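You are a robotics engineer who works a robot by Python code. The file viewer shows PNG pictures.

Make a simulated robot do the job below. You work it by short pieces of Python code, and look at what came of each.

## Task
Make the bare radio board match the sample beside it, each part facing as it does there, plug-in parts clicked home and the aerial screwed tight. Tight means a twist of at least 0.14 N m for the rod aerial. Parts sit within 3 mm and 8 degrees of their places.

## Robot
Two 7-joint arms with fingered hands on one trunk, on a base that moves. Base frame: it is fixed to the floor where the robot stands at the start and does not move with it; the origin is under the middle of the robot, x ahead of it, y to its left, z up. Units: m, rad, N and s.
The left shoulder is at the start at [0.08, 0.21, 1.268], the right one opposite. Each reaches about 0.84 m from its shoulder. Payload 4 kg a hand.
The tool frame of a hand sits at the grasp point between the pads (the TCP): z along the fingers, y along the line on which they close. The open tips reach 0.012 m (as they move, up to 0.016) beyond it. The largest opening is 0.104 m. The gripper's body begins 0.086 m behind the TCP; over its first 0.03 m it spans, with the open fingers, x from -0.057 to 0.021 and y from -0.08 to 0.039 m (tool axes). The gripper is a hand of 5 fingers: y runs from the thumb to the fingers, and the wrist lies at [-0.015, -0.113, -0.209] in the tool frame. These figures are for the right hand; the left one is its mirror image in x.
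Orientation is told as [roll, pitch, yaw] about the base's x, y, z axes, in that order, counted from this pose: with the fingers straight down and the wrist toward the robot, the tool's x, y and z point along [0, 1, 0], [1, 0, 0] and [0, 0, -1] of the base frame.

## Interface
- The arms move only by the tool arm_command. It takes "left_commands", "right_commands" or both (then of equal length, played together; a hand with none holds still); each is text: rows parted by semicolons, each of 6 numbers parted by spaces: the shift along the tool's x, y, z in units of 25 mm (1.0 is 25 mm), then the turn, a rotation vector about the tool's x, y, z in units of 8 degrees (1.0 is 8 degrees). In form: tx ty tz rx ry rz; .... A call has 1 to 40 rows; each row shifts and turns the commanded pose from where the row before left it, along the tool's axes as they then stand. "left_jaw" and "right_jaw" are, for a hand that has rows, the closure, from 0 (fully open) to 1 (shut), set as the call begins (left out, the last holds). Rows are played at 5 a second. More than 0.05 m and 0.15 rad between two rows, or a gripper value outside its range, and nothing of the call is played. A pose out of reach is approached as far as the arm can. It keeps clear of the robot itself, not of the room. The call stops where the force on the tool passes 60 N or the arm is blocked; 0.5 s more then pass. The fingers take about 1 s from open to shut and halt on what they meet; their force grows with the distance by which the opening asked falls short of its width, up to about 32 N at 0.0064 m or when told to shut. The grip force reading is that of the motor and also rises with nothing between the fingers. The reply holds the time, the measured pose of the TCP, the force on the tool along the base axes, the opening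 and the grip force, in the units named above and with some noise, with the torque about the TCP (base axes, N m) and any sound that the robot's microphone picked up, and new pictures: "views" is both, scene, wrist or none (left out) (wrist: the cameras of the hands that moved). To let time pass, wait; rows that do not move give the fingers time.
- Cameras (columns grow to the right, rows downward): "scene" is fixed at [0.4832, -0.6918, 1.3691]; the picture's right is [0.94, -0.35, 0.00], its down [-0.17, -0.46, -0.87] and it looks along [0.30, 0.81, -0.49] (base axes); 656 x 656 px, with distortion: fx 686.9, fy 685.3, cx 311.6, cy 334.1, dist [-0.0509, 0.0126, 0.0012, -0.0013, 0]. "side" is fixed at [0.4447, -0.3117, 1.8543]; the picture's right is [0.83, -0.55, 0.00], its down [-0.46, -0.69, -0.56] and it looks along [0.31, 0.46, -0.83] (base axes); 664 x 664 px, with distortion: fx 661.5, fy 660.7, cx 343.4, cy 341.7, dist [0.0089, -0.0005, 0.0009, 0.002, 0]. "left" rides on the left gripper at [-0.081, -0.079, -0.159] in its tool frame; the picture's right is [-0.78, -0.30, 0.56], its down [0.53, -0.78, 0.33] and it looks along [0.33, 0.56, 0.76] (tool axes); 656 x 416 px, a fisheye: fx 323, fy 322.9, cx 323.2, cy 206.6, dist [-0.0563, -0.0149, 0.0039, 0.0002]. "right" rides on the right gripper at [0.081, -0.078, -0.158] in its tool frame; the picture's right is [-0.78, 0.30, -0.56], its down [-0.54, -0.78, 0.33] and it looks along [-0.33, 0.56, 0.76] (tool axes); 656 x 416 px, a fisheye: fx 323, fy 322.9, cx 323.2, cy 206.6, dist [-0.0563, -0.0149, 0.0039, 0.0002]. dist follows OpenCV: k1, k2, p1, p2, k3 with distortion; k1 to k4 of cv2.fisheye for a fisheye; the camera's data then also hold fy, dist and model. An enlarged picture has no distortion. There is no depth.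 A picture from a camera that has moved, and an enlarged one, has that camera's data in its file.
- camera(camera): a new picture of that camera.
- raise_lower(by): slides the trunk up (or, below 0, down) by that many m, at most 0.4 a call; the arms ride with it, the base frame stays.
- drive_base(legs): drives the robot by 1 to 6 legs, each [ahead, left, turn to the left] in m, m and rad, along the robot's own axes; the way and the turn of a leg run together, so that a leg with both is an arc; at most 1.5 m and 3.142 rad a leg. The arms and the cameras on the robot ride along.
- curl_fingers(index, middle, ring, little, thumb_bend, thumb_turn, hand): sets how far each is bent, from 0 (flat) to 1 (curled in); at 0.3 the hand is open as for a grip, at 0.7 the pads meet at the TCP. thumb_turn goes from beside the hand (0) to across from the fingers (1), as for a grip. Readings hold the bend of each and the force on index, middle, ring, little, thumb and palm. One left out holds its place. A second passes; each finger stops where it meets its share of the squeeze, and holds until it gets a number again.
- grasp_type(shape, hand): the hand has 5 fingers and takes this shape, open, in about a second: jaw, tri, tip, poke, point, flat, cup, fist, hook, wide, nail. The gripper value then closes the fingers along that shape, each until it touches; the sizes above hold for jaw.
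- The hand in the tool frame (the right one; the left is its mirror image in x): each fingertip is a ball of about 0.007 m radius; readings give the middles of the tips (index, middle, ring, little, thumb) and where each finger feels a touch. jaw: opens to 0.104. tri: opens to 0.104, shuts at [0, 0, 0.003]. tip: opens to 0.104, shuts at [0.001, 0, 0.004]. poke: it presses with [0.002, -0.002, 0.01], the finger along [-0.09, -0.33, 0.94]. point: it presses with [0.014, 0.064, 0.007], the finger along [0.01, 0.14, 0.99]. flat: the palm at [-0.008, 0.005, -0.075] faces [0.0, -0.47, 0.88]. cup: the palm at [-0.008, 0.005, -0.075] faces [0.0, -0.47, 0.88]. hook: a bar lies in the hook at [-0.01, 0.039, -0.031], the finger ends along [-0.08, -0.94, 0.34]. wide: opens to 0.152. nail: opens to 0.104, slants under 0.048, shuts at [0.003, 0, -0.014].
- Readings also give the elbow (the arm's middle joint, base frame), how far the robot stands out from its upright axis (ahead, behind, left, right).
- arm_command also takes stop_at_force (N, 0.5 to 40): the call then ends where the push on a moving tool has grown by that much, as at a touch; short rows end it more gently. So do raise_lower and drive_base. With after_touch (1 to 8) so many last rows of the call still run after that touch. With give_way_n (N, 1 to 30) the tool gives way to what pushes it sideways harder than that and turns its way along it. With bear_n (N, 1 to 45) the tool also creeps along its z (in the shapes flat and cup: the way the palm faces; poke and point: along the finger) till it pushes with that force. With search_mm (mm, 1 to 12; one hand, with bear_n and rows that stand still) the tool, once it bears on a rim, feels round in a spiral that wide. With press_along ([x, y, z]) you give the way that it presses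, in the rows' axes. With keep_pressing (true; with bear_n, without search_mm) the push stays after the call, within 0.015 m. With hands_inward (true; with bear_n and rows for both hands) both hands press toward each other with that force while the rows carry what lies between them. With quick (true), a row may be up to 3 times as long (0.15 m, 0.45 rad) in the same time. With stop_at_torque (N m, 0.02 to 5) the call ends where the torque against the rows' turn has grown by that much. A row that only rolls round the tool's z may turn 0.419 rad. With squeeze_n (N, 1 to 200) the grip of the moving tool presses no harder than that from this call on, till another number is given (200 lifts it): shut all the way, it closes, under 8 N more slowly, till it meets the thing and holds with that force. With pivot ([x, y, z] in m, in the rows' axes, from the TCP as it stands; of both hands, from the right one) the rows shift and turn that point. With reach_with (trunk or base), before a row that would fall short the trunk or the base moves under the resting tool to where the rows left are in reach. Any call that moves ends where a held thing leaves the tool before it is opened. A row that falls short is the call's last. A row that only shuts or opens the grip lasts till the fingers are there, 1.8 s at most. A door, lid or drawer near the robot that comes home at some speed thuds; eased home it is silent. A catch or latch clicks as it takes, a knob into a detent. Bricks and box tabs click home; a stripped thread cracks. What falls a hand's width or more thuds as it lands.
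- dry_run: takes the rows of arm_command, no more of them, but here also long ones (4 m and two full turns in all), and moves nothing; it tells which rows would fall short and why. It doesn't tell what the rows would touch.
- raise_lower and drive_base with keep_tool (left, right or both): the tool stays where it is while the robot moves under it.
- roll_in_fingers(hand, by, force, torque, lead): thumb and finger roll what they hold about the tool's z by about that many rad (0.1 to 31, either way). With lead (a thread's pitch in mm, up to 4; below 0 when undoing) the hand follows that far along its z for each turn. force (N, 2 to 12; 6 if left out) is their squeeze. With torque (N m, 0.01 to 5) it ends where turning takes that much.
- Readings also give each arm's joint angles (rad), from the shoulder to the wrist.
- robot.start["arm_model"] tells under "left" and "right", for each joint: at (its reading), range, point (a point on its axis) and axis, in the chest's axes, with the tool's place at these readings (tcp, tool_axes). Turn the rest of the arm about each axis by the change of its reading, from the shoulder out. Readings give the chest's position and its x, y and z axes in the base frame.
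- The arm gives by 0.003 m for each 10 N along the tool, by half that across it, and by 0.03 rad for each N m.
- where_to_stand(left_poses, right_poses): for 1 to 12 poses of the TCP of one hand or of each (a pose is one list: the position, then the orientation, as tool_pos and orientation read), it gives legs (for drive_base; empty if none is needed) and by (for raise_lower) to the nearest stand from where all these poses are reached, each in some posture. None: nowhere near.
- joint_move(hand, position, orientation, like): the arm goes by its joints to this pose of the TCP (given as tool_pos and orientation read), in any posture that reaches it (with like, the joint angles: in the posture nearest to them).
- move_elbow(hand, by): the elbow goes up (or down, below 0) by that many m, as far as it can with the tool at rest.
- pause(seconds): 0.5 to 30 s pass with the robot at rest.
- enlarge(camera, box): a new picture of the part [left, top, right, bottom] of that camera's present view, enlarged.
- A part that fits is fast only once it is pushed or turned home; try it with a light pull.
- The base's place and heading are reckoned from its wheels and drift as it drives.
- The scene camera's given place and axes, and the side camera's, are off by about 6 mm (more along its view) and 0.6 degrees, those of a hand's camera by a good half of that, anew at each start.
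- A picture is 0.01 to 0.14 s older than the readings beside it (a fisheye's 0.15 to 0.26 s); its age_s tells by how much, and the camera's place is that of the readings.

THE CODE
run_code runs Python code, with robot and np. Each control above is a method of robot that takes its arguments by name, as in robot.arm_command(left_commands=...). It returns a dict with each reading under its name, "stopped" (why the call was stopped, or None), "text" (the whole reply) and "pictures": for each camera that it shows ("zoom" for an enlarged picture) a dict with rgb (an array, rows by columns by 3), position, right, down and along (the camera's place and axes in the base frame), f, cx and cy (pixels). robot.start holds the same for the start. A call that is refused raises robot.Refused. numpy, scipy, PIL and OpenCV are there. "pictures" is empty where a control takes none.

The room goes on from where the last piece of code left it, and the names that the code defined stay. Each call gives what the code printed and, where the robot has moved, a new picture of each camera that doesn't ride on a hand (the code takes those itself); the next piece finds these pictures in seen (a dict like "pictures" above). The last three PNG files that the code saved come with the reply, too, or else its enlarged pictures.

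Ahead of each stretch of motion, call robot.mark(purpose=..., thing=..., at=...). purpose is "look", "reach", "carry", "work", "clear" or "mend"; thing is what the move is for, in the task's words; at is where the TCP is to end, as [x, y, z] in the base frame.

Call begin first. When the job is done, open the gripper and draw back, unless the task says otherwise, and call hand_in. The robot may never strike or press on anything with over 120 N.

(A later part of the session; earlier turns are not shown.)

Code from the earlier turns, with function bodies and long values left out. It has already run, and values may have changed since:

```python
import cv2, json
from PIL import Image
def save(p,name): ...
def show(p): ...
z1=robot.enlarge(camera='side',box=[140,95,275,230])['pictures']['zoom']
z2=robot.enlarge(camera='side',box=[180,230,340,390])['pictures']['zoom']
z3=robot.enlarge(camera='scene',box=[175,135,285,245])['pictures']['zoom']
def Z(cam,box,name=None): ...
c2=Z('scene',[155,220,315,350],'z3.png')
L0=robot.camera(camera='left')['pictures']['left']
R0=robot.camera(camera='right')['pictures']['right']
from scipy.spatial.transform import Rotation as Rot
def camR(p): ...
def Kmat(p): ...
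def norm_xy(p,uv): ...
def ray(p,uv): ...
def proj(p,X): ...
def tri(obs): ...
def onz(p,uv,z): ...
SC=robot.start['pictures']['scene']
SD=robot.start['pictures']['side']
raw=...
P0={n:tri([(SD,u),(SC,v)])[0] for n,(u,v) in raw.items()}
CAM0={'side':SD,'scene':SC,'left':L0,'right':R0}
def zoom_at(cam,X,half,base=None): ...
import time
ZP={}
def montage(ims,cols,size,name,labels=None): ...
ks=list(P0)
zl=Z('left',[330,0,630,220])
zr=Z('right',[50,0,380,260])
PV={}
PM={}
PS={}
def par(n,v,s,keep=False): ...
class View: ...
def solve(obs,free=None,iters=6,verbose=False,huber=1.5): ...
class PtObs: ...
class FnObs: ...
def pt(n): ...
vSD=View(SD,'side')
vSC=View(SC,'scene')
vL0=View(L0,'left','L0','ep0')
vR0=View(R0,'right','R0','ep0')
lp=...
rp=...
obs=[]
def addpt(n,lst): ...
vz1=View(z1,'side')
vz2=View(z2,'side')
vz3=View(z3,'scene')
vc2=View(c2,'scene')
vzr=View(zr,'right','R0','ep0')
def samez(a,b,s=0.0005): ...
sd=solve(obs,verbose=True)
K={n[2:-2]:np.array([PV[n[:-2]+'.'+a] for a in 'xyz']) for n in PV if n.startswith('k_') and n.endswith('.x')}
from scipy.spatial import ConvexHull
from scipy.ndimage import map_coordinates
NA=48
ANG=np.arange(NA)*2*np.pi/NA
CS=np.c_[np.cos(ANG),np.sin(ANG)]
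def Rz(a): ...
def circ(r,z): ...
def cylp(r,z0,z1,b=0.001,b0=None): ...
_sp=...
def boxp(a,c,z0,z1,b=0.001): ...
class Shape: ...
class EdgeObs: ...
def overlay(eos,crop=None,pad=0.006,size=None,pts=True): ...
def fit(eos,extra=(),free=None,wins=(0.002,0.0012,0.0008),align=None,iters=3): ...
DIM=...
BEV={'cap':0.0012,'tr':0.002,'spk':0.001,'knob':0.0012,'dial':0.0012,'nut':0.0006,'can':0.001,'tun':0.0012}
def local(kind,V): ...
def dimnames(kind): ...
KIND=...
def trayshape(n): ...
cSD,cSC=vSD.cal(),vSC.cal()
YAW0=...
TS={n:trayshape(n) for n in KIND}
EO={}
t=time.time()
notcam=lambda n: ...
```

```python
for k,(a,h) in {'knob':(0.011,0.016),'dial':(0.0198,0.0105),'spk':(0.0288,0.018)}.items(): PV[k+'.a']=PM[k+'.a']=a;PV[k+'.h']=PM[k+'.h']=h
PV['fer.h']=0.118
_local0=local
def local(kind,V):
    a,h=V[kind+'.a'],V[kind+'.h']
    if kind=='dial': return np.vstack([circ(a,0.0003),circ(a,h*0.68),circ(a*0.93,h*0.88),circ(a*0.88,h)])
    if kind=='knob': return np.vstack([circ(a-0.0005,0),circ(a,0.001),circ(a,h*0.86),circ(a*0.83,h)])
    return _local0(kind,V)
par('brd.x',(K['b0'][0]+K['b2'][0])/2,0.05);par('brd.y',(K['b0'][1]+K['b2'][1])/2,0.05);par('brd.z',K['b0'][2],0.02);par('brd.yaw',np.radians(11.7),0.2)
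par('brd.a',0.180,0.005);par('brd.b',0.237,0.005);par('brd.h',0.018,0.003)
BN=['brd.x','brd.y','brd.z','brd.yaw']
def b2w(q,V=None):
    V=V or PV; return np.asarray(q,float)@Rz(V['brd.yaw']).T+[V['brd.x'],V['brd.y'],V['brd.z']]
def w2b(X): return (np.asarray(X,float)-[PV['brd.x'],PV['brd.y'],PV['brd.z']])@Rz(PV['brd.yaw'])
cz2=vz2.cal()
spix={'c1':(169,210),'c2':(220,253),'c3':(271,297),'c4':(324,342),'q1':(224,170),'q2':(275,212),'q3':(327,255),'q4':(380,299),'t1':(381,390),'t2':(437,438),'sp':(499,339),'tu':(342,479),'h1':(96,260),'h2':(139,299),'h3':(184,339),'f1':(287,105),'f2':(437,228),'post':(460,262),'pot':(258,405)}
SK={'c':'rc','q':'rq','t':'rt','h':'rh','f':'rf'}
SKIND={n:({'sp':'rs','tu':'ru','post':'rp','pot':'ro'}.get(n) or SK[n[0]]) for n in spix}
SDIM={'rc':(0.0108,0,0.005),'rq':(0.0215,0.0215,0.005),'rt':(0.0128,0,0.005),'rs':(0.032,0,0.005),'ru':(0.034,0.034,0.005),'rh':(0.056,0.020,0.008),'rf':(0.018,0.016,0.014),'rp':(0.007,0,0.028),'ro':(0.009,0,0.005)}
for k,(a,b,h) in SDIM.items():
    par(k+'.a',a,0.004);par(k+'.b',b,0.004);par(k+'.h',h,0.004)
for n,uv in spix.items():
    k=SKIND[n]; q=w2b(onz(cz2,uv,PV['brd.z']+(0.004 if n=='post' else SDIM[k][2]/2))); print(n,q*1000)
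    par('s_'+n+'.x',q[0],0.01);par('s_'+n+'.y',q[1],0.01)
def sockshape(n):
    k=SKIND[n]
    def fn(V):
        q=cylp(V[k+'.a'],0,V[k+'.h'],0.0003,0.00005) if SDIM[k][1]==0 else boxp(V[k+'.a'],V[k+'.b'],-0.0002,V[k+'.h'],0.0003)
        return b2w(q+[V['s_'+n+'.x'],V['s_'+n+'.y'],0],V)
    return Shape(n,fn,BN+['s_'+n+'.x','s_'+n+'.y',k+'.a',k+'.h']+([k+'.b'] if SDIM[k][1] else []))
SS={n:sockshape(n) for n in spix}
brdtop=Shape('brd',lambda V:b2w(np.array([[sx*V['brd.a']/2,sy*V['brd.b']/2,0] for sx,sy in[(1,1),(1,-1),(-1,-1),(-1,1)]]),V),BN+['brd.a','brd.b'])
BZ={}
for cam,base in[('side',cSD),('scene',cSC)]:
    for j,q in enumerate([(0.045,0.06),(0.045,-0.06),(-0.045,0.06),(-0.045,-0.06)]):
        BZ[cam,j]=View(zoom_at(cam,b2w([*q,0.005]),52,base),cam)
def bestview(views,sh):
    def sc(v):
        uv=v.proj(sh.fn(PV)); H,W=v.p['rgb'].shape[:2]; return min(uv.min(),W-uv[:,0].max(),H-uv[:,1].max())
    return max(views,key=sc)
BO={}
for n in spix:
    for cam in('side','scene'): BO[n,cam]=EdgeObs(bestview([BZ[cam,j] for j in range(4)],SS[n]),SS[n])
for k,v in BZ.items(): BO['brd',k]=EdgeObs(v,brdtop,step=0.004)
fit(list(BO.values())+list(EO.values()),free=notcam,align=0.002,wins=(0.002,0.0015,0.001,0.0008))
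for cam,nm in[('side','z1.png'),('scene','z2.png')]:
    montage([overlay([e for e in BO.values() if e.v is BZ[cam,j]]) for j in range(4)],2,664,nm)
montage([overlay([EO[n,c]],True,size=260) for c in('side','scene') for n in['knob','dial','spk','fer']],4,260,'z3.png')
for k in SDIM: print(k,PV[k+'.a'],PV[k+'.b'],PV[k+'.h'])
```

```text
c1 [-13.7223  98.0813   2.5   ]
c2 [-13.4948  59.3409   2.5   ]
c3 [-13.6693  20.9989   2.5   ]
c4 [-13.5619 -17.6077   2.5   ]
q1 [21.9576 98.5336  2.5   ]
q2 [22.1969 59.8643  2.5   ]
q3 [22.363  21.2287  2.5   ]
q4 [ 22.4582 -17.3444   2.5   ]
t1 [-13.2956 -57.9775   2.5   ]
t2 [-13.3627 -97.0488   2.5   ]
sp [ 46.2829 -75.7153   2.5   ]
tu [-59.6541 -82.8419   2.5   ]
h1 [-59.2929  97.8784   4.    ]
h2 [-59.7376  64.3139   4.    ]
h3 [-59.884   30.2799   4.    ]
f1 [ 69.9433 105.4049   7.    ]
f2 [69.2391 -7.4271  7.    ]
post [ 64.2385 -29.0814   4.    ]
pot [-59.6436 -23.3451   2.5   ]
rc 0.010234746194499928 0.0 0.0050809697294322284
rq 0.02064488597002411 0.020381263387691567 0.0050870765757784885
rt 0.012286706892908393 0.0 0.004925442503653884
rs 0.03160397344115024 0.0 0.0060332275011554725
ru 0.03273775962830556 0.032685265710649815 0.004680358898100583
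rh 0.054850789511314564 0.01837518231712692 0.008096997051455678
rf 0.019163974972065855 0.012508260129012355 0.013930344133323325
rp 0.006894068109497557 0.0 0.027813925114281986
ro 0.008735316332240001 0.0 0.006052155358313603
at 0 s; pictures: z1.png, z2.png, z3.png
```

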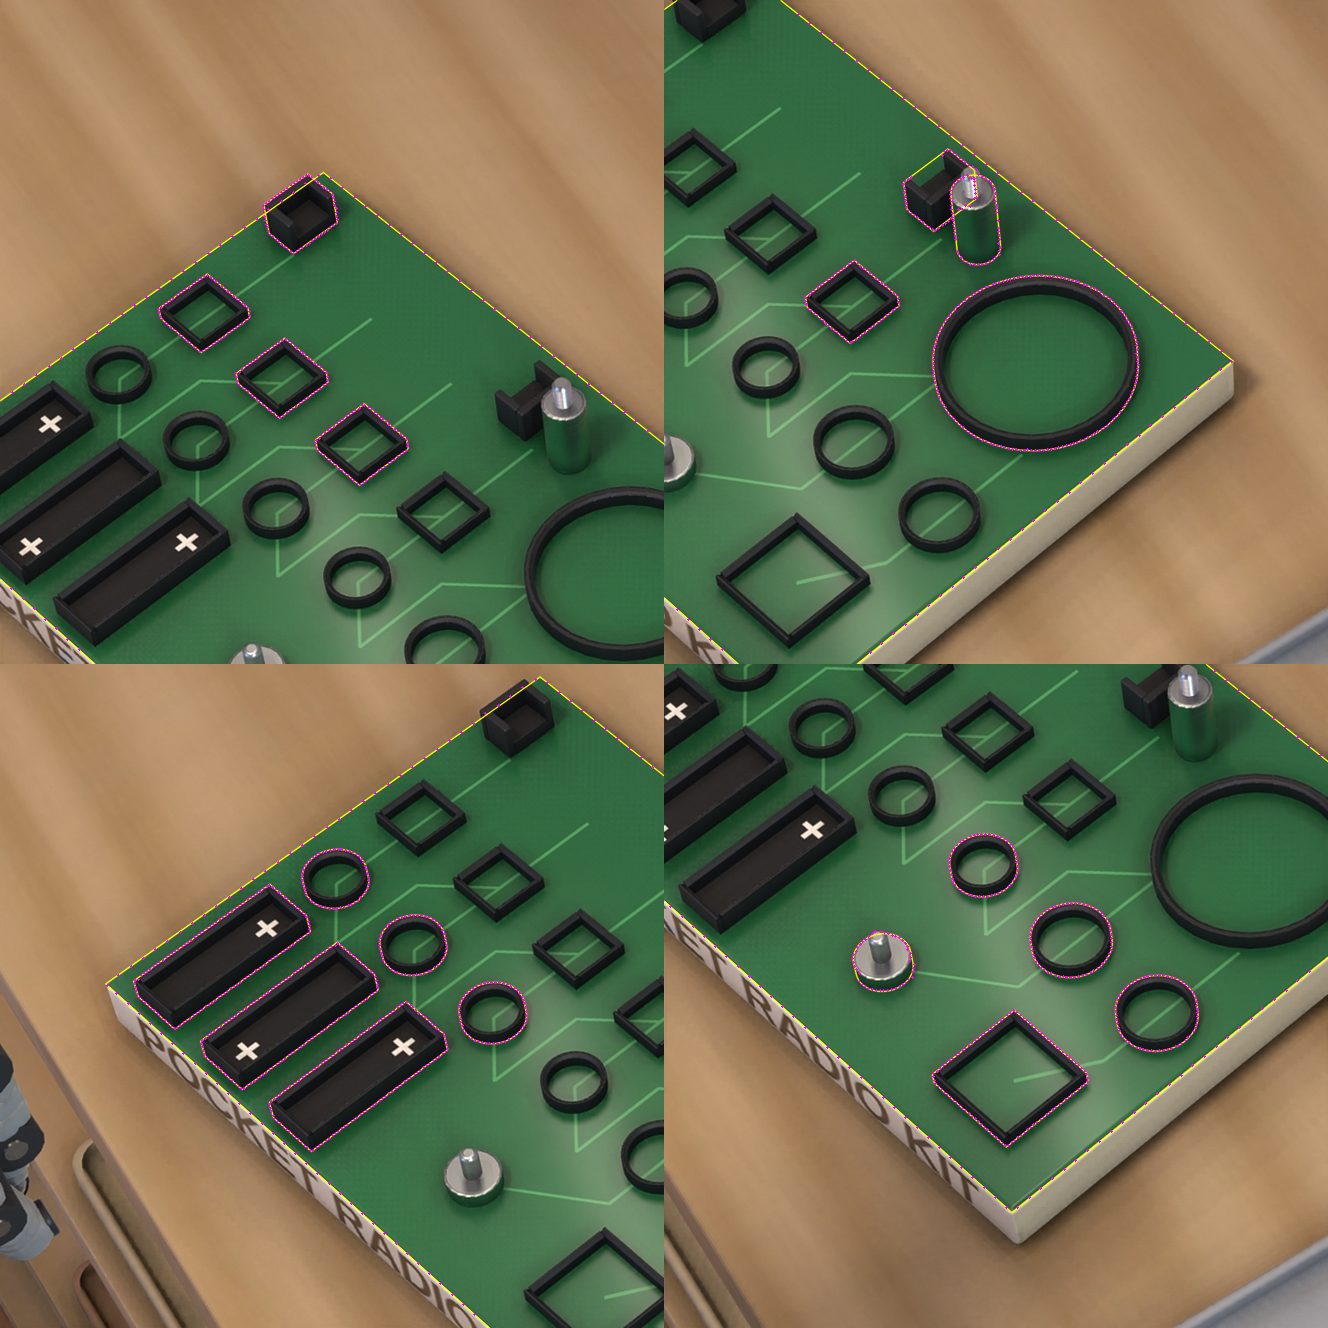

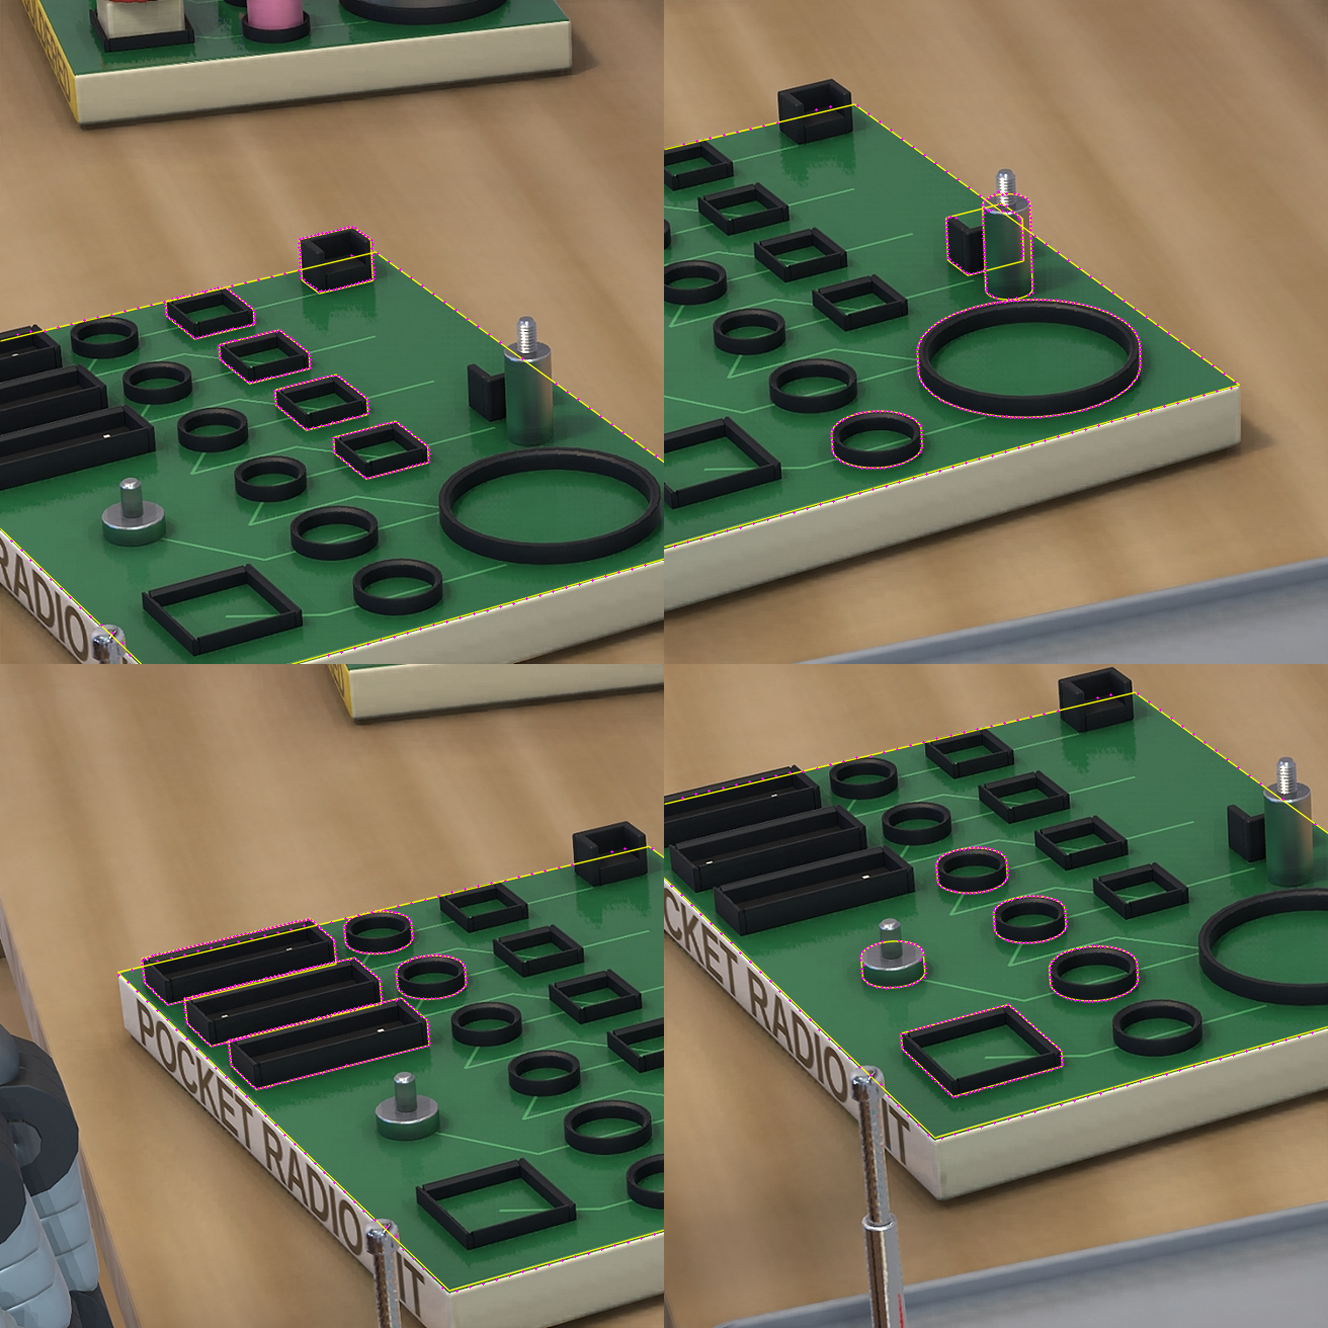

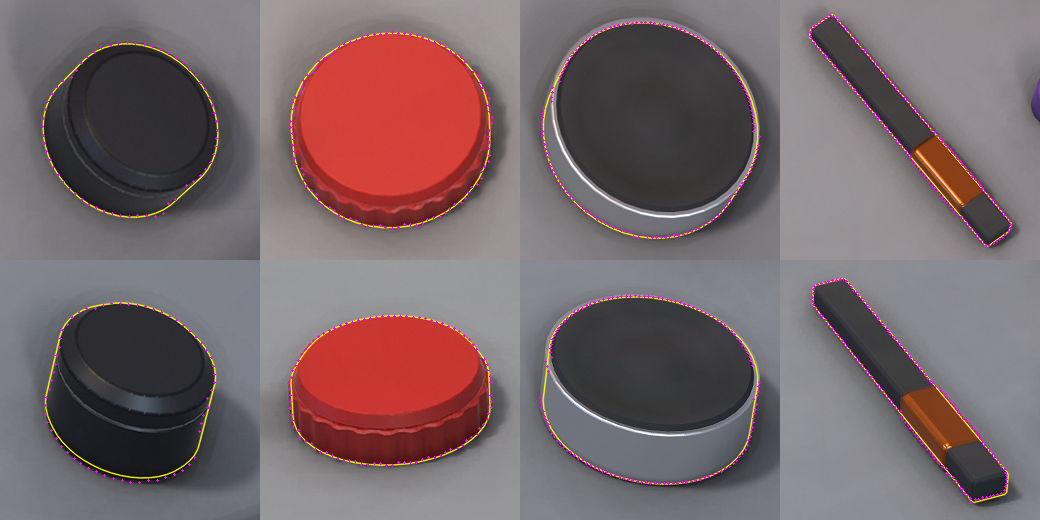

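```python
par('spk.c',0.0268,0.003)
spkdisc=Shape('spkdisc',lambda V:circ(V['spk.c'],V['spk.h'])+[V['spk.x'],V['spk.y'],V['tray.z']],['spk.x','spk.y','spk.c','spk.h','tray.z'])
for cam in('side','scene'):
    EO['spk',cam].keep=lambda p,N,X:X[:,2]<PV['tray.z']+0.012
    EO['spkd',cam]=EdgeObs(EO['spk',cam].v,spkdisc)
    BO['f2',cam].keep=(lambda p,N,X:(N[:,0]<0.1)) 
HO={}
cL0,cR0=vL0.cal(),vR0.cal()
for cam,base,shot,lst in[('left',cL0,'L0',['or1','yel','pink','bl2','wht','dial','red','pur']),('right',cR0,'R0',['or1','yel','pink','bl2','wht','dial','grn','knob'])]:
    for n in lst:
        v=View(zoom_at(cam,TS[n].fn(PV).mean(0),35,base),cam,shot,'ep0'); HO[n,shot]=EdgeObs(v,TS[n])
for cam,base,shot,lst in[('left',cL0,'L0',['tu','t2']),('right',cR0,'R0',['tu','t2','sp','q4'])]:
    for n in lst:
        v=View(zoom_at(cam,SS[n].fn(PV).mean(0),35,base),cam,shot,'ep0'); HO[n,shot]=EdgeObs(v,SS[n])
for e in HO.values(): e.align(0.003)
ALL=lambda:list(BO.values())+list(EO.values())+list(HO.values())
sd=fit(ALL(),wins=(0.0015,0.001,0.0008))
for cam in ['side','scene','left','right']: print(cam,np.array([PV[f'{cam}.t{i}'] for i in range(3)])*1000,np.degrees([PV[f'{cam}.r{i}'] for i in range(3)]))
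montage([overlay([e],True,size=220) for e in HO.values()],6,220,'z1.png',list(HO))
def report():
    for k in DIM: print(k,round(PV[k+'.a']*1e3,2),round(PV[k+'.h']*1e3,2),end='; ')
    print('\ntray.z',PV['tray.z'],'brd',[round(PV[n],4) for n in BN],np.degrees(PV['brd.yaw']),PV['brd.a'],PV['brd.b'])
    for n in KIND: print(n,round(PV[n+'.x'],4),round(PV[n+'.y'],4),round(np.degrees(PV[n+'.yaw']),1),end='; ')
    print()
    for n in spix: print(n,round(PV['s_'+n+'.x']*1e3,2),round(PV['s_'+n+'.y']*1e3,2),end='; ')
    print()
report()
print({n:round(sd[n]*1e3,2) for n in['tray.z','brd.x','brd.y','brd.z','brd.b','or1.x','or1.y']})
print('rms',np.sqrt(np.mean([np.median(e.res(PV)**2) for e in ALL() if len(e.I)])))
save(Z('side',[200,0,664,464]),'z2.png')
```

```text
side [ 6.0654 -0.1738 -5.7849] [-0.216   0.2628 -0.2989]
scene [-0.2527  0.0783  8.2499] [ 0.5905  0.4632 -0.0333]
left [-0.9085 -0.1312  1.5198] [ 0.0662  0.1243 -0.0975]
right [-0.618   2.0492 -2.5168] [ 0.1894 -0.0378 -0.0167]
cap 7.87 25.04; tr 9.98 18.06; spk 28.0 17.91; knob 10.91 16.0; dial 19.59 11.21; nut 12.26 13.52; can 15.68 20.73; tun 27.47 17.3; bat 6.89 48.58; fer 12.64 117.55; 
tray.z 0.7886113980808138 brd [np.float64(0.7439), np.float64(0.451), np.float64(0.8051), np.float64(0.2043)] 11.703570341658564 0.1814122073466354 0.23721887122499025
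or1 0.8079 0.1448 0.0; or2 0.881 0.1499 0.0; bl1 0.7188 -0.0759 -0.0; bl2 0.6562 -0.0885 -0.0; yel 0.9404 0.0602 -24.8; grn 0.9366 -0.0781 12.5; red 0.7928 -0.1595 -15.7; wht 0.6248 0.1058 22.6; pur 0.9034 -0.018 0.0; pink 0.7662 -0.243 -0.0; spk 0.8759 -0.1473 -0.0; knob 0.9106 -0.2785 -0.0; dial 0.7089 0.1692 -0.0; nut 0.6386 0.1801 0.0; tun 0.6353 0.0447 -4.4; bat1 0.7141 0.0266 -86.9; bat2 0.7155 -0.1484 -89.6; bat3 0.6598 -0.1501 -88.4; fer 0.8447 0.0081 -88.5; 
c1 -13.44 98.12; c2 -13.46 59.33; c3 -13.49 20.57; c4 -13.5 -18.25; q1 22.42 98.21; q2 22.39 59.45; q3 22.38 20.67; q4 22.35 -18.17; t1 -13.53 -59.07; t2 -13.54 -97.81; sp 46.17 -76.91; tu -60.23 -83.8; h1 -59.2 98.23; h2 -59.2 64.46; h3 -59.21 30.61; f1 70.23 104.99; f2 70.12 -8.07; post 65.92 -29.36; pot -59.48 -24.47; 
{'tray.z': np.float64(4.04), 'brd.x': np.float64(3.66), 'brd.y': np.float64(3.88), 'brd.z': np.float64(3.97), 'brd.b': np.float64(1.48), 'or1.x': np.float64(3.47), 'or1.y': np.float64(2.8)}
rms 0.3782651672064884
at 0 s; pictures: z1.png, z2.png
```

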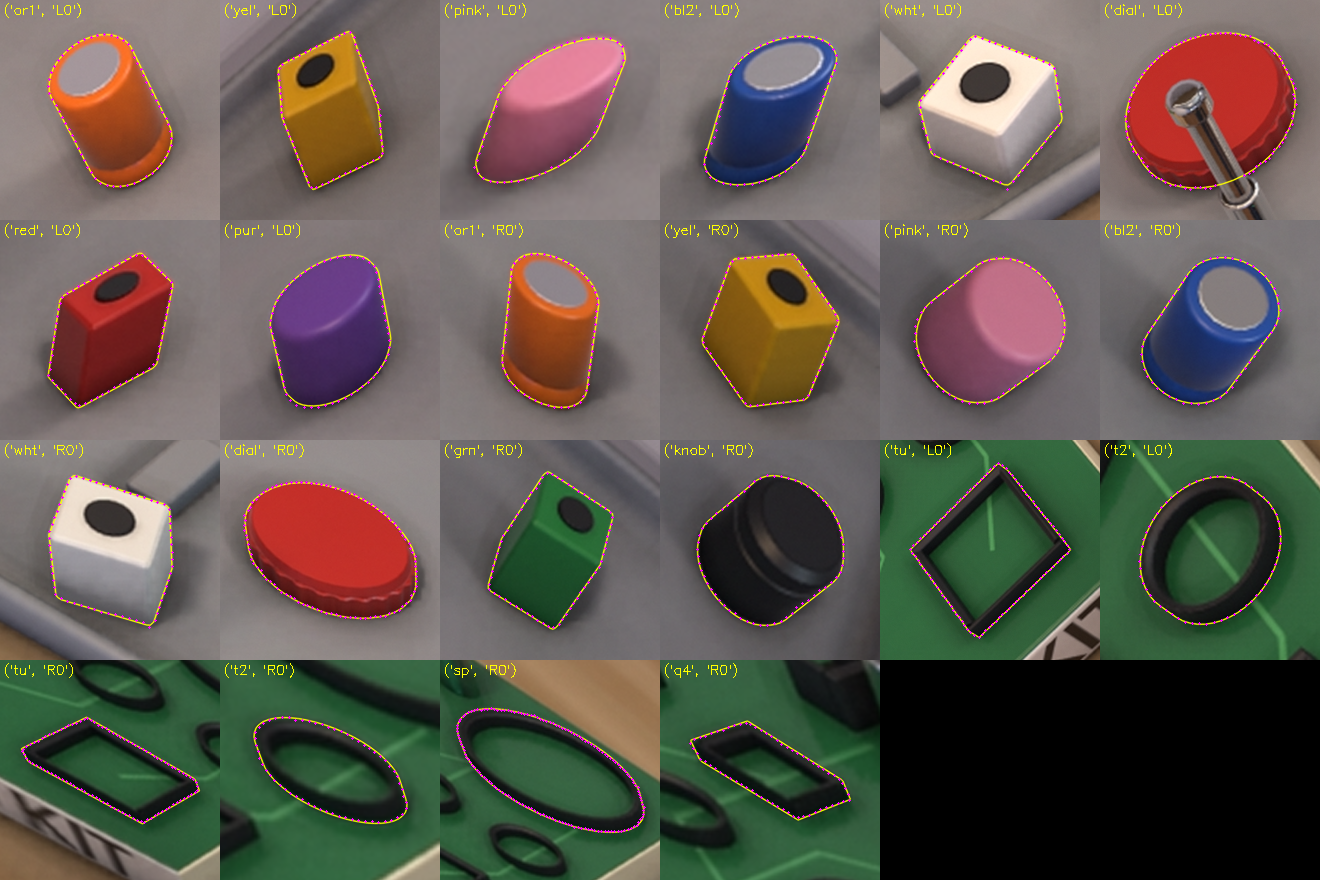

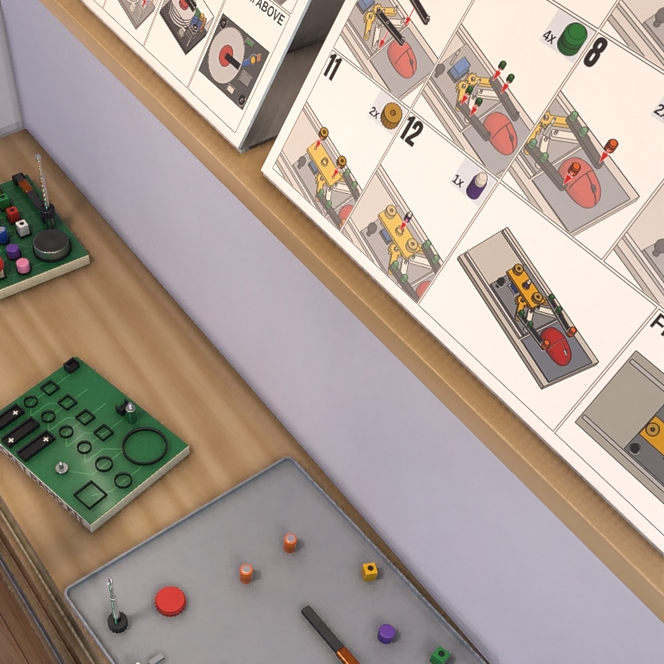

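```python
cSD,cSC,cL0,cR0=vSD.cal(),vSC.cal(),vL0.cal(),vR0.cal()
zt=PV['brd.z']-0.018
for uv in[(217,91),(400,315),(660,600),(75,141),(130,235),(190,345),(380,640)]: print(uv,onz(cSD,uv,zt))
for uv in[(240,10),(400,178),(660,428)]:
    o,d=ray(cSD,uv); print('shelf',[ (o+d*(x-o[0])/d[0]).round(3) for x in(0.72,0.78,0.84,0.9)])
for uv in[(265,172),(620,550),(125,190),(290,655)]: print('sc',uv,onz(cSC,uv,zt))
print('base',tri([(cL0,(606,303)),(cR0,(72,322))]),tri([(cL0,(533,386)),(cR0,(22,333))]))
for z in(0.1,0.15,0.2,0.25,0.3): print(z,onz(cL0,(606,303),z),onz(cL0,(533,386),z),onz(cR0,(72,322),z),onz(cR0,(130,372),z))
print('tray under',tri([(cSD,(279,480)),(cSC,(209,478))]))
print('blocks',[onz(cSD,uv,0.793) for uv in[(308,460),(340,504)]])
print('aerial top',tri([(cSD,(276,406)),(cSC,(206,311))]))
im=np.vstack([cv2.resize(L0['rgb'][250:416,400:656],None,fx=3,fy=3),cv2.resize(R0['rgb'][250:416,0:256],None,fx=3,fy=3)]); Image.fromarray(im).save('z1.png')
save(Z('scene',[0,40,200,380]),'z2.png'); save(Z('side',[0,230,230,460]),'z3.png')
```

```text
(217, 91) [1.0095 1.1401 0.7871]
(400, 315) [0.9739 0.2796 0.7871]
(660, 600) [ 0.9809 -0.3804  0.7871]
(75, 141) [0.6251 1.159  0.7871]
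(130, 235) [0.6108 0.7884 0.7871]
(190, 345) [0.5905 0.4501 0.7871]
(380, 640) [ 0.59   -0.1895  0.7871]
shelf [array([0.72 , 0.284, 1.494]), array([0.78 , 0.416, 1.414]), array([0.84 , 0.549, 1.333]), array([0.9  , 0.682, 1.253])]
shelf [array([0.72 , 0.01 , 1.477]), array([0.78 , 0.082, 1.393]), array([0.84 , 0.155, 1.308]), array([0.9  , 0.227, 1.224])]
shelf [array([ 0.72 , -0.269,  1.476]), array([ 0.78 , -0.258,  1.391]), array([ 0.84 , -0.247,  1.307]), array([ 0.9  , -0.236,  1.222])]
sc (265, 172) [1.0146 1.1488 0.7871]
sc (620, 550) [ 0.9783 -0.3125  0.7871]
sc (125, 190) [0.6231 1.1318 0.7871]
sc (290, 655) [ 0.6007 -0.305   0.7871]
base (array([0.3071, 0.0233, 0.6175]), [np.float64(0.0032371348632637036), np.float64(0.003237134863263678)]) (array([0.1531, 0.2191, 0.3221]), [np.float64(0.032132899582350424), np.float64(0.03213289958235039)])
0.1 [ 0.2332 -0.1319  0.1   ] [0.1329 0.2283 0.1   ] [0.2371 0.1139 0.1   ] [ 0.198  -0.1438  0.1   ]
0.15 [ 0.2407 -0.1169  0.15  ] [0.1448 0.2274 0.15  ] [0.2435 0.1051 0.15  ] [ 0.2061 -0.1412  0.15  ]
0.2 [ 0.2481 -0.1019  0.2   ] [0.1567 0.2264 0.2   ] [0.25   0.0964 0.2   ] [ 0.2143 -0.1386  0.2   ]
0.25 [ 0.2556 -0.0869  0.25  ] [0.1686 0.2254 0.25  ] [0.2564 0.0877 0.25  ] [ 0.2225 -0.136   0.25  ]
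0.3 [ 0.263  -0.0719  0.3   ] [0.1805 0.2244 0.3   ] [0.2629 0.079  0.3   ] [ 0.2306 -0.1333  0.3   ]
tray under (array([0.6216, 0.1984, 0.573 ]), [np.float64(0.0004955126652998925), np.float64(0.0004955126652999303)])
blocks [array([0.6529, 0.1138, 0.793 ]), array([0.6554, 0.017 , 0.793 ])]
aerial top (array([0.6396, 0.1817, 0.8985]), [np.float64(1.9798295287548088e-05), np.float64(1.979829528741712e-05)])
at 0 s; pictures: z1.png, z2.png, z3.png
```

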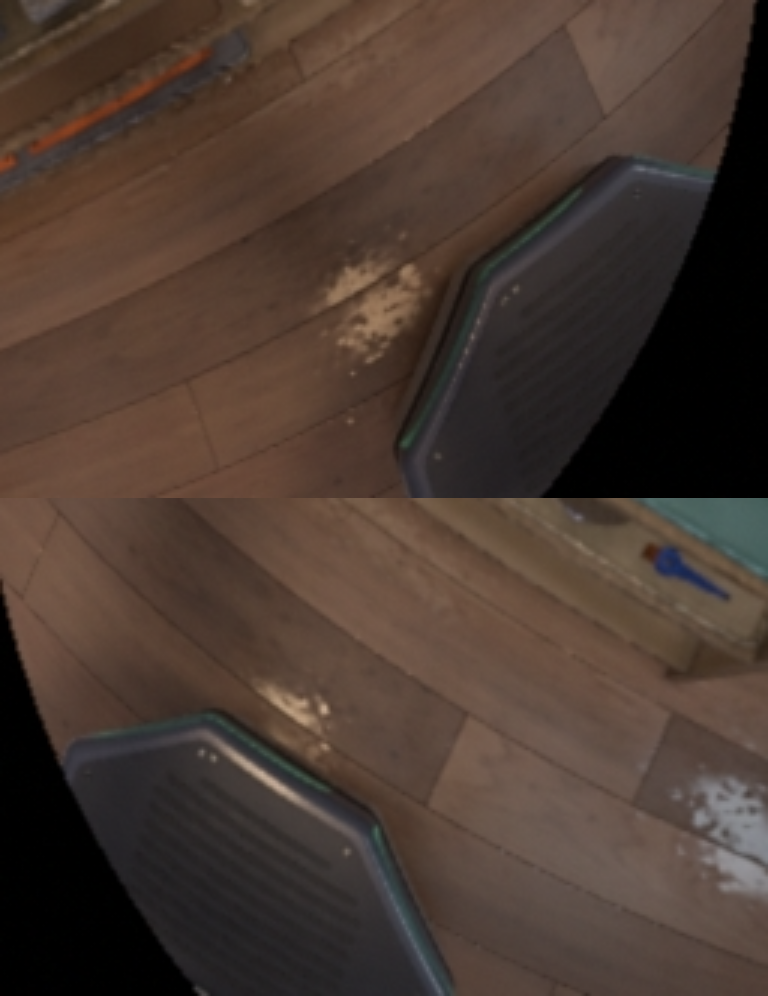

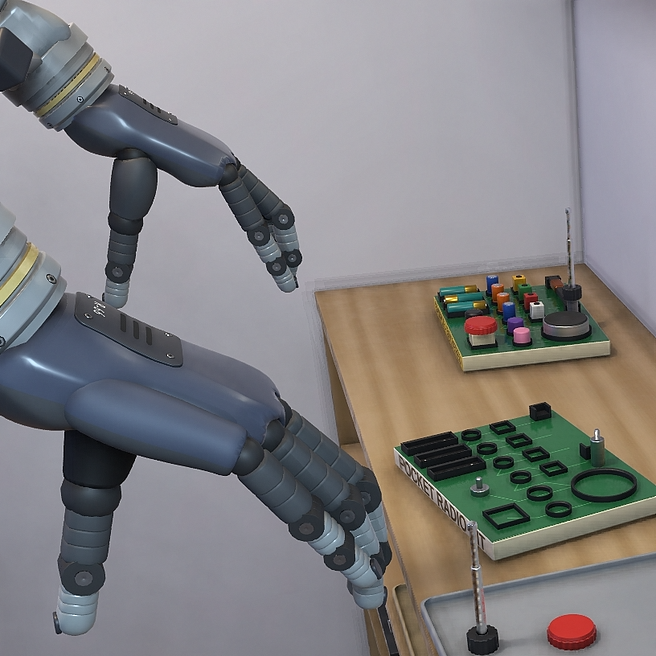

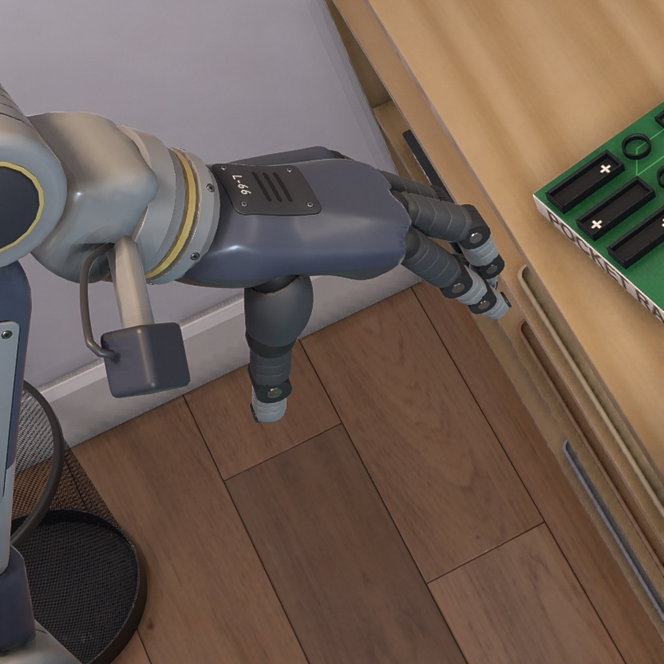

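```python
AM=robot.start['arm_model']
RDOWN=np.array([[0,1,0],[1,0,0],[0,0,-1.]]).T
def ori2R(o): return Rot.from_euler('xyz',o).as_matrix()@RDOWN
def R2ori(R): return Rot.from_matrix(R@RDOWN.T).as_euler('xyz')
def Ryaw(deg,tilt=0,tiltx=0): return Rz(np.radians(deg))@RDOWN@Rot.from_euler('yx',[tilt,tiltx],degrees=True).as_matrix()
def fk(hand,q):
    m=AM[hand]; R=np.eye(3);t=np.zeros(3);ps=[];ax=[]
    for i in range(7):
        a=np.array(m['axis'][i]);a=a/np.linalg.norm(a);p=np.array(m['point'][i])
        ps.append(R@p+t);ax.append(R@a)
        Q=cv2.Rodrigues(a*(q[i]-m['at'][i]))[0]; t=R@(p-Q@p)+t; R=R@Q
    return R@np.array(m['tcp'])+t,R@np.array(m['tool_axes']).T,np.array(ps),np.array(ax)
def ik(hand,X,R,q0,chest,iters=60):
    lim=np.array(AM[hand]['range']);q=np.array(q0,float);mid=lim.mean(1);half=(lim[:,1]-lim[:,0])/2
    for it in range(iters):
        p,Rc,ps,ax=fk(hand,q); e=np.r_[X-chest-p,0.3*cv2.Rodrigues(R@Rc.T)[0].ravel()]
        J=np.vstack([np.cross(ax,p-ps).T,0.3*ax.T]); u=(q-mid)/half
        W=1/(1+20*np.abs(u)**12); Jw=J*W; Ji=W[:,None]*J.T@np.linalg.inv(Jw@J.T+2e-4*np.eye(6))
        dq=Ji@e+(np.eye(7)-Ji@J)@(-0.15*u**5 if it<iters-10 else 0*u); n=np.abs(dq).max()
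        q=np.clip(q+dq*min(1,0.3/max(n,1e-9)),lim[:,0]+0.02,lim[:,1]-0.02)
    p,Rc,ps,ax=fk(hand,q); e=np.r_[X-chest-p,0.3*cv2.Rodrigues(R@Rc.T)[0].ravel()]
    return q,np.linalg.norm(e),np.min(np.minimum(q-lim[:,0],lim[:,1]-q)),ps[3]+chest
def sockw(n,z=0): return b2w([PV['s_'+n+'.x'],PV['s_'+n+'.y'],z])
def partw(n,z=0): return np.array([PV[n+'.x'],PV[n+'.y'],PV['tray.z']+z])
BY=np.degrees(PV['brd.yaw'])
poses={'knob':(partw('knob',.012),-35),'pink':(partw('pink',.012),-35),'spk':(partw('spk',.012),-25),'grn':(partw('grn',.015),12.5),'yel':(partw('yel',.015),-24.8),'red':(partw('red',.015),-15.7),'wht':(partw('wht',.015),22.6),'tun':(partw('tun',.012),-4.4),'bl2':(partw('bl2',.02),-20),
'bat1_0':(partw('bat1',.008),3),'bat1_90':(partw('bat1',.008),93),'bat3_0':(partw('bat3',.008),2),'bat3_-90':(partw('bat3',.008),-88),'bat2_-90':(partw('bat2',.008),-90),
'q1':(sockw('q1',.015),BY),'c1':(sockw('c1',.02),BY),'f':(b2w([.07,.048,.012]),BY),'h1_102':(sockw('h1',.01),BY+90),'h1_12':(sockw('h1',.01),BY),'h2_-78':(sockw('h2',.01),BY-90),'tu':(sockw('tu',.012),BY),'post':(sockw('post',.04),BY),
'rg+':(np.array([.77,.1,.795]),95),'rg-':(np.array([.77,.1,.795]),-85)}
qL=np.array(AM['left']['at'])
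t=time.time()
for ch in[(0.28,-0.10,1.27),(0.28,-0.10,1.17),(0.28,-0.05,1.17),(0.28,-0.12,1.10)]:
    print(ch); out=[]
    for n,(X,y) in poses.items():
        q,e,mg,el=ik('left',X,Ryaw(y),qL,np.array(ch)); out.append(f"{n}:{'OK' if e<0.002 else 'NO%.0f'%(e*1e3)} m{mg:.2f} ez{el[2]:.2f}")
    print(' | '.join(out))
print(time.time()-t)
```

```text
(0.28, -0.1, 1.27)
knob:NO67 m0.02 ez1.13 | pink:OK m1.01 ez1.00 | spk:OK m0.79 ez1.02 | grn:OK m0.50 ez1.05 | yel:OK m0.66 ez1.03 | red:OK m1.01 ez0.99 | wht:OK m0.62 ez1.01 | tun:OK m0.65 ez1.00 | bl2:OK m0.81 ez0.97 | bat1_0:OK m0.87 ez0.97 | bat1_90:OK m0.52 ez1.05 | bat3_0:OK m0.71 ez0.97 | bat3_-90:OK m0.72 ez0.97 | bat2_-90:OK m0.72 ez0.99 | q1:OK m0.51 ez1.06 | c1:OK m0.72 ez1.04 | f:OK m0.48 ez1.07 | h1_102:OK m0.85 ez1.01 | h1_12:OK m0.78 ez1.02 | h2_-78:NO89 m0.02 ez1.15 | tu:OK m0.83 ez0.97 | post:OK m0.91 ez1.02 | rg+:OK m0.48 ez1.02 | rg-:OK m0.50 ez1.01
(0.28, -0.1, 1.17)
knob:OK m0.29 ez1.03 | pink:OK m0.80 ez0.91 | spk:OK m0.87 ez0.93 | grn:OK m0.82 ez0.96 | yel:OK m0.84 ez0.94 | red:OK m0.70 ez0.90 | wht:OK m0.32 ez0.89 | tun:OK m0.36 ez0.89 | bl2:OK m0.56 ez0.87 | bat1_0:OK m0.61 ez0.87 | bat1_90:OK m0.56 ez1.02 | bat3_0:OK m0.42 ez0.87 | bat3_-90:OK m0.51 ez0.89 | bat2_-90:OK m0.56 ez0.91 | q1:OK m0.70 ez0.97 | c1:OK m0.60 ez0.95 | f:OK m0.78 ez0.97 | h1_102:OK m0.62 ez0.93 | h1_12:OK m0.53 ez0.93 | h2_-78:NO22 m0.02 ez1.09 | tu:OK m0.52 ez0.88 | post:OK m0.64 ez0.94 | rg+:OK m0.57 ez1.00 | rg-:OK m0.58 ez0.97
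(0.28, -0.05, 1.17)
knob:NO43 m0.02 ez1.07 | pink:OK m0.84 ez0.93 | spk:OK m0.92 ez0.94 | grn:OK m0.66 ez0.98 | yel:OK m0.87 ez0.94 | red:OK m0.72 ez0.91 | wht:OK m0.37 ez0.89 | tun:OK m0.41 ez0.88 | bl2:OK m0.57 ez0.87 | bat1_0:OK m0.60 ez0.87 | bat1_90:OK m0.53 ez1.04 | bat3_0:OK m0.41 ez0.88 | bat3_-90:OK m0.58 ez0.89 | bat2_-90:OK m0.61 ez0.91 | q1:OK m0.63 ez0.94 | c1:OK m0.55 ez0.92 | f:OK m0.71 ez0.94 | h1_102:OK m0.56 ez0.91 | h1_12:OK m0.50 ez0.91 | h2_-78:OK m0.33 ez1.09 | tu:OK m0.54 ez0.87 | post:OK m0.61 ez0.92 | rg+:OK m0.55 ez1.02 | rg-:OK m0.57 ez0.95
(0.28, -0.12, 1.1)
knob:OK m0.58 ez0.95 | pink:OK m0.58 ez0.85 | spk:OK m0.67 ez0.87 | grn:OK m0.64 ez0.90 | yel:OK m0.66 ez0.89 | red:OK m0.49 ez0.84 | wht:OK m0.17 ez0.81 | tun:OK m0.20 ez0.80 | bl2:OK m0.33 ez0.80 | bat1_0:OK m0.38 ez0.80 | bat1_90:OK m0.56 ez1.00 | bat3_0:OK m0.31 ez0.81 | bat3_-90:OK m0.61 ez0.88 | bat2_-90:OK m0.61 ez0.90 | q1:OK m0.59 ez0.93 | c1:OK m0.49 ez0.91 | f:OK m0.65 ez0.93 | h1_102:OK m0.57 ez0.90 | h1_12:OK m0.44 ez0.89 | h2_-78:NO30 m0.02 ez1.06 | tu:OK m0.38 ez0.83 | post:OK m0.51 ez0.90 | rg+:OK m0.58 ez0.98 | rg-:OK m0.59 ez0.97
2.5117011070251465
at 0 s; pictures: none, as the robot has not moved
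```

```python
from scipy.spatial.transform import Slerp
LAST=dict(robot.start); LOG=[]
def meas(hand='left',r=None):
    r=r or LAST; return np.array(r[hand+'_tool_pos'],float),ori2R(r[hand+'_orientation'])
CMD={h:meas(h) for h in('left','right')}
def rows_from(poses,start):
    p,R=start; out=[]
    for X,Q in poses:
        t=R.T@(X-p)/0.025; r=np.degrees(Rot.from_matrix(R.T@Q).as_rotvec())/8
        out.append(' '.join(f'{v:.4f}' for v in np.r_[t,r])); p,R=X,Q
    return '; '.join(out)
def path(start,wps,v=0.042,w=0.125,blend=0.03,ramp=2.0,vend=None):
    """smooth path through waypoints (pos,R or None); corners rounded; eased ends"""
    P=[np.array(start[0],float)]+[np.array(a[0],float) for a in wps]; Rs=[start[1]]+[a[1] for a in wps]
    L=np.r_[0,np.cumsum([np.linalg.norm(b-a) for a,b in zip(P,P[1:])])]+np.arange(len(P))*1e-7
    kn=[i for i,R in enumerate(Rs) if R is not None]
    rv=Slerp(L[kn],Rot.from_matrix([Rs[i] for i in kn])); Rs=[rv(min(l,L[kn[-1]])).as_matrix() for l in L]
    rv=Slerp(np.arange(len(P)),Rot.from_matrix(Rs)); P=np.array(P); n=len(P)-1; seg=np.diff(L)
    lin=lambda u:np.array([np.interp(u,np.arange(n+1),P[:,k]) for k in range(3)])
    U=np.linspace(0,n,n*200+1); X=lin(U).T
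    for i in range(1,n):
        b=min(blend,0.5*seg[i-1] if i>1 else 0.7*seg[0],0.5*seg[i] if i<n-1 else 0.7*seg[i]); u0,u1=i-b/seg[i-1],i+b/seg[i]
        m=(U>u0)&(U<u1); s=np.where(U[m]<i,0.5*(U[m]-u0)/(i-u0),0.5+0.5*(U[m]-i)/(u1-i))[:,None]
        X[m]=(1-s)**2*lin(u0)+2*s*(1-s)*P[i]+s**2*lin(u1)
    Q=rv(U); c=np.r_[0,np.cumsum(np.maximum(np.linalg.norm(np.diff(X,axis=0),axis=1)/v,(Q[:-1].inv()*Q[1:]).magnitude()/w))]
    T=c[-1]; N=max(2,int(np.ceil(T+ramp)))
    k=np.arange(N)+0.5; sp=np.minimum(1,np.minimum(k/ramp,(N-k)/ramp)) if ramp>0 else np.ones(N); s=np.cumsum(sp)/sp.sum()*T
    u=np.interp(s,c,U); u[-1]=n
    return [(np.array([np.interp(a,U,X[:,k]) for k in range(3)]),rv(min(a,n)).as_matrix()) for a in u]
def brief(r,hand='left'):
    keys=['clock','stopped']+[hand+'_'+k for k in['tool_pos','orientation','wrist_force','moment','width','grip_force','finger forces']]
    print({k.replace(hand+'_',''):r.get(k) for k in keys})
    known=set(robot.start)
    ex={k:v for k,v in r.items() if k not in known}
    if ex: print('  extra',ex)
def upd(r,hand='left',quiet=False):
    LAST.update({k:v for k,v in r.items() if k!='pictures'}); LOG.append({k:v for k,v in r.items() if k!='pictures'})
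    if not quiet: brief(r,hand)
    return r
def play(poses,hand='left',jaw=None,quiet=False,**kw):
    assert len(poses)<=40,len(poses)
    a={hand+'_commands':rows_from(poses,CMD[hand])}
    if jaw is not None: a[hand+'_jaw']=float(jaw)
    r=robot.arm_command(**a,**kw); upd(r,hand,quiet)
    CMD[hand]=(poses[-1][0].copy(),poses[-1][1].copy()) if not r['stopped'] else meas(hand)
    return r
def dry(poses,hand='left',start=None):
    r=robot.dry_run(**{hand+'_commands':rows_from(poses,start or CMD[hand])}); print(r['text'][:700]); return r
pp=path(CMD['right'],[((0.36,-0.33,0.95),None),((0.17,-0.40,0.79),Ryaw(-10))])
print(len(pp)); dry(pp,'right')
q=np.array(AM['right']['at'])
for X,R in pp[::3]+pp[-1:]:
    q,e,m,el=ik('right',X,R,q,np.array([0.0037,0,1.2685])); print(X,q,round(e,4),round(m,2),el)
for cz in(1.17,1.2,1.23):
    out=[]
    for n,(X,y) in poses.items():
        res=[ik('left',X+[0,0,dz],Ryaw(y),qL,np.array([0.284,-0.10,cz])) for dz in(0,0.08)]
        out.append(f"{n}:"+'/'.join('%.2f'%r[2] if r[1]<0.002 else 'NO%.0f'%(r[1]*1e3) for r in res))
    print(cz,' '.join(out))
```

```text
14
every row is in reach
right fingertips at the last pose, as now bent (base frame): [[0.229, -0.406, 0.787], [0.227, -0.422, 0.786], [0.224, -0.439, 0.79], [0.219, -0.454, 0.809], [0.112, -0.391, 0.788]]
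[ 0.4589 -0.1736  1.069 ] [ 0.9597  1.5088 -1.495   2.0908  0.9726 -1.3932  1.1575] 0.0 0.47 [ 0.2361 -0.4669  1.2489]
[ 0.4088 -0.2529  1.0087] [ 1.3903  1.3625 -1.7249  2.2355  0.784  -1.1992  1.0039] 0.0 0.33 [ 0.1141 -0.5032  1.2097]
[ 0.3488 -0.333   0.9409] [ 1.6401  1.6749 -2.2472  2.2138  0.4428 -0.6151  1.2975] 0.0 0.23 [ 0.0444 -0.5056  1.3121]
[ 0.2596 -0.367   0.8655] [ 1.8475  1.5827 -2.5456  2.129  -0.249  -0.4423  1.6332] 0.0475 0.02 [-0.0122 -0.4957  1.2885]
[ 0.1775 -0.3972  0.7963] [ 1.8475  1.5347 -2.5456  2.0373 -0.9978 -0.4153  2.1554] 0.2394 0.02 [-0.0123 -0.4963  1.2741]
[ 0.17 -0.4   0.79] [ 1.8475  1.5323 -2.5456  2.0323 -1.0677 -0.4229  2.2047] 0.2577 0.02 [-0.0123 -0.4963  1.2734]
1.17 knob:0.34/0.53 pink:0.79/0.57 spk:0.87/0.65 grn:0.81/0.61 yel:0.83/0.64 red:0.70/0.46 wht:0.31/0.15 tun:0.35/0.19 bl2:0.55/0.28 bat1_0:0.60/0.33 bat1_90:0.56/0.53 bat3_0:0.42/0.32 bat3_-90:0.51/0.62 bat2_-90:0.55/0.62 q1:0.69/0.52 c1:0.59/0.46 f:0.77/0.59 h1_102:0.62/0.57 h1_12:0.53/0.43 h2_-78:NO18/0.13 tu:0.52/0.37 post:0.64/0.47 rg+:0.57/0.56 rg-:0.58/0.60
1.2 knob:0.20/0.48 pink:0.88/0.65 spk:0.95/0.73 grn:0.77/0.68 yel:0.90/0.71 red:0.79/0.55 wht:0.39/0.20 tun:0.43/0.24 bl2:0.61/0.40 bat1_0:0.67/0.45 bat1_90:0.57/0.55 bat3_0:0.50/0.32 bat3_-90:0.55/0.55 bat2_-90:0.58/0.58 q1:0.75/0.58 c1:0.67/0.50 f:0.73/0.65 h1_102:0.68/0.57 h1_12:0.60/0.45 h2_-78:NO34/0.04 tu:0.61/0.39 post:0.71/0.52 rg+:0.56/0.57 rg-:0.55/0.60
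1.23 knob:NO9/0.40 pink:0.97/0.73 spk:0.94/0.81 grn:0.69/0.76 yel:0.82/0.78 red:0.88/0.64 wht:0.48/0.27 tun:0.51/0.30 bl2:0.69/0.51 bat1_0:0.74/0.56 bat1_90:0.56/0.56 bat3_0:0.59/0.37 bat3_-90:0.62/0.50 bat2_-90:0.63/0.55 q1:0.67/0.64 c1:0.74/0.55 f:0.65/0.72 h1_102:0.75/0.59 h1_12:0.67/0.49 h2_-78:NO54/NO10 tu:0.70/0.46 post:0.79/0.59 rg+:0.54/0.58 rg-:0.52/0.59
at 0 s; pictures: scene, side
```

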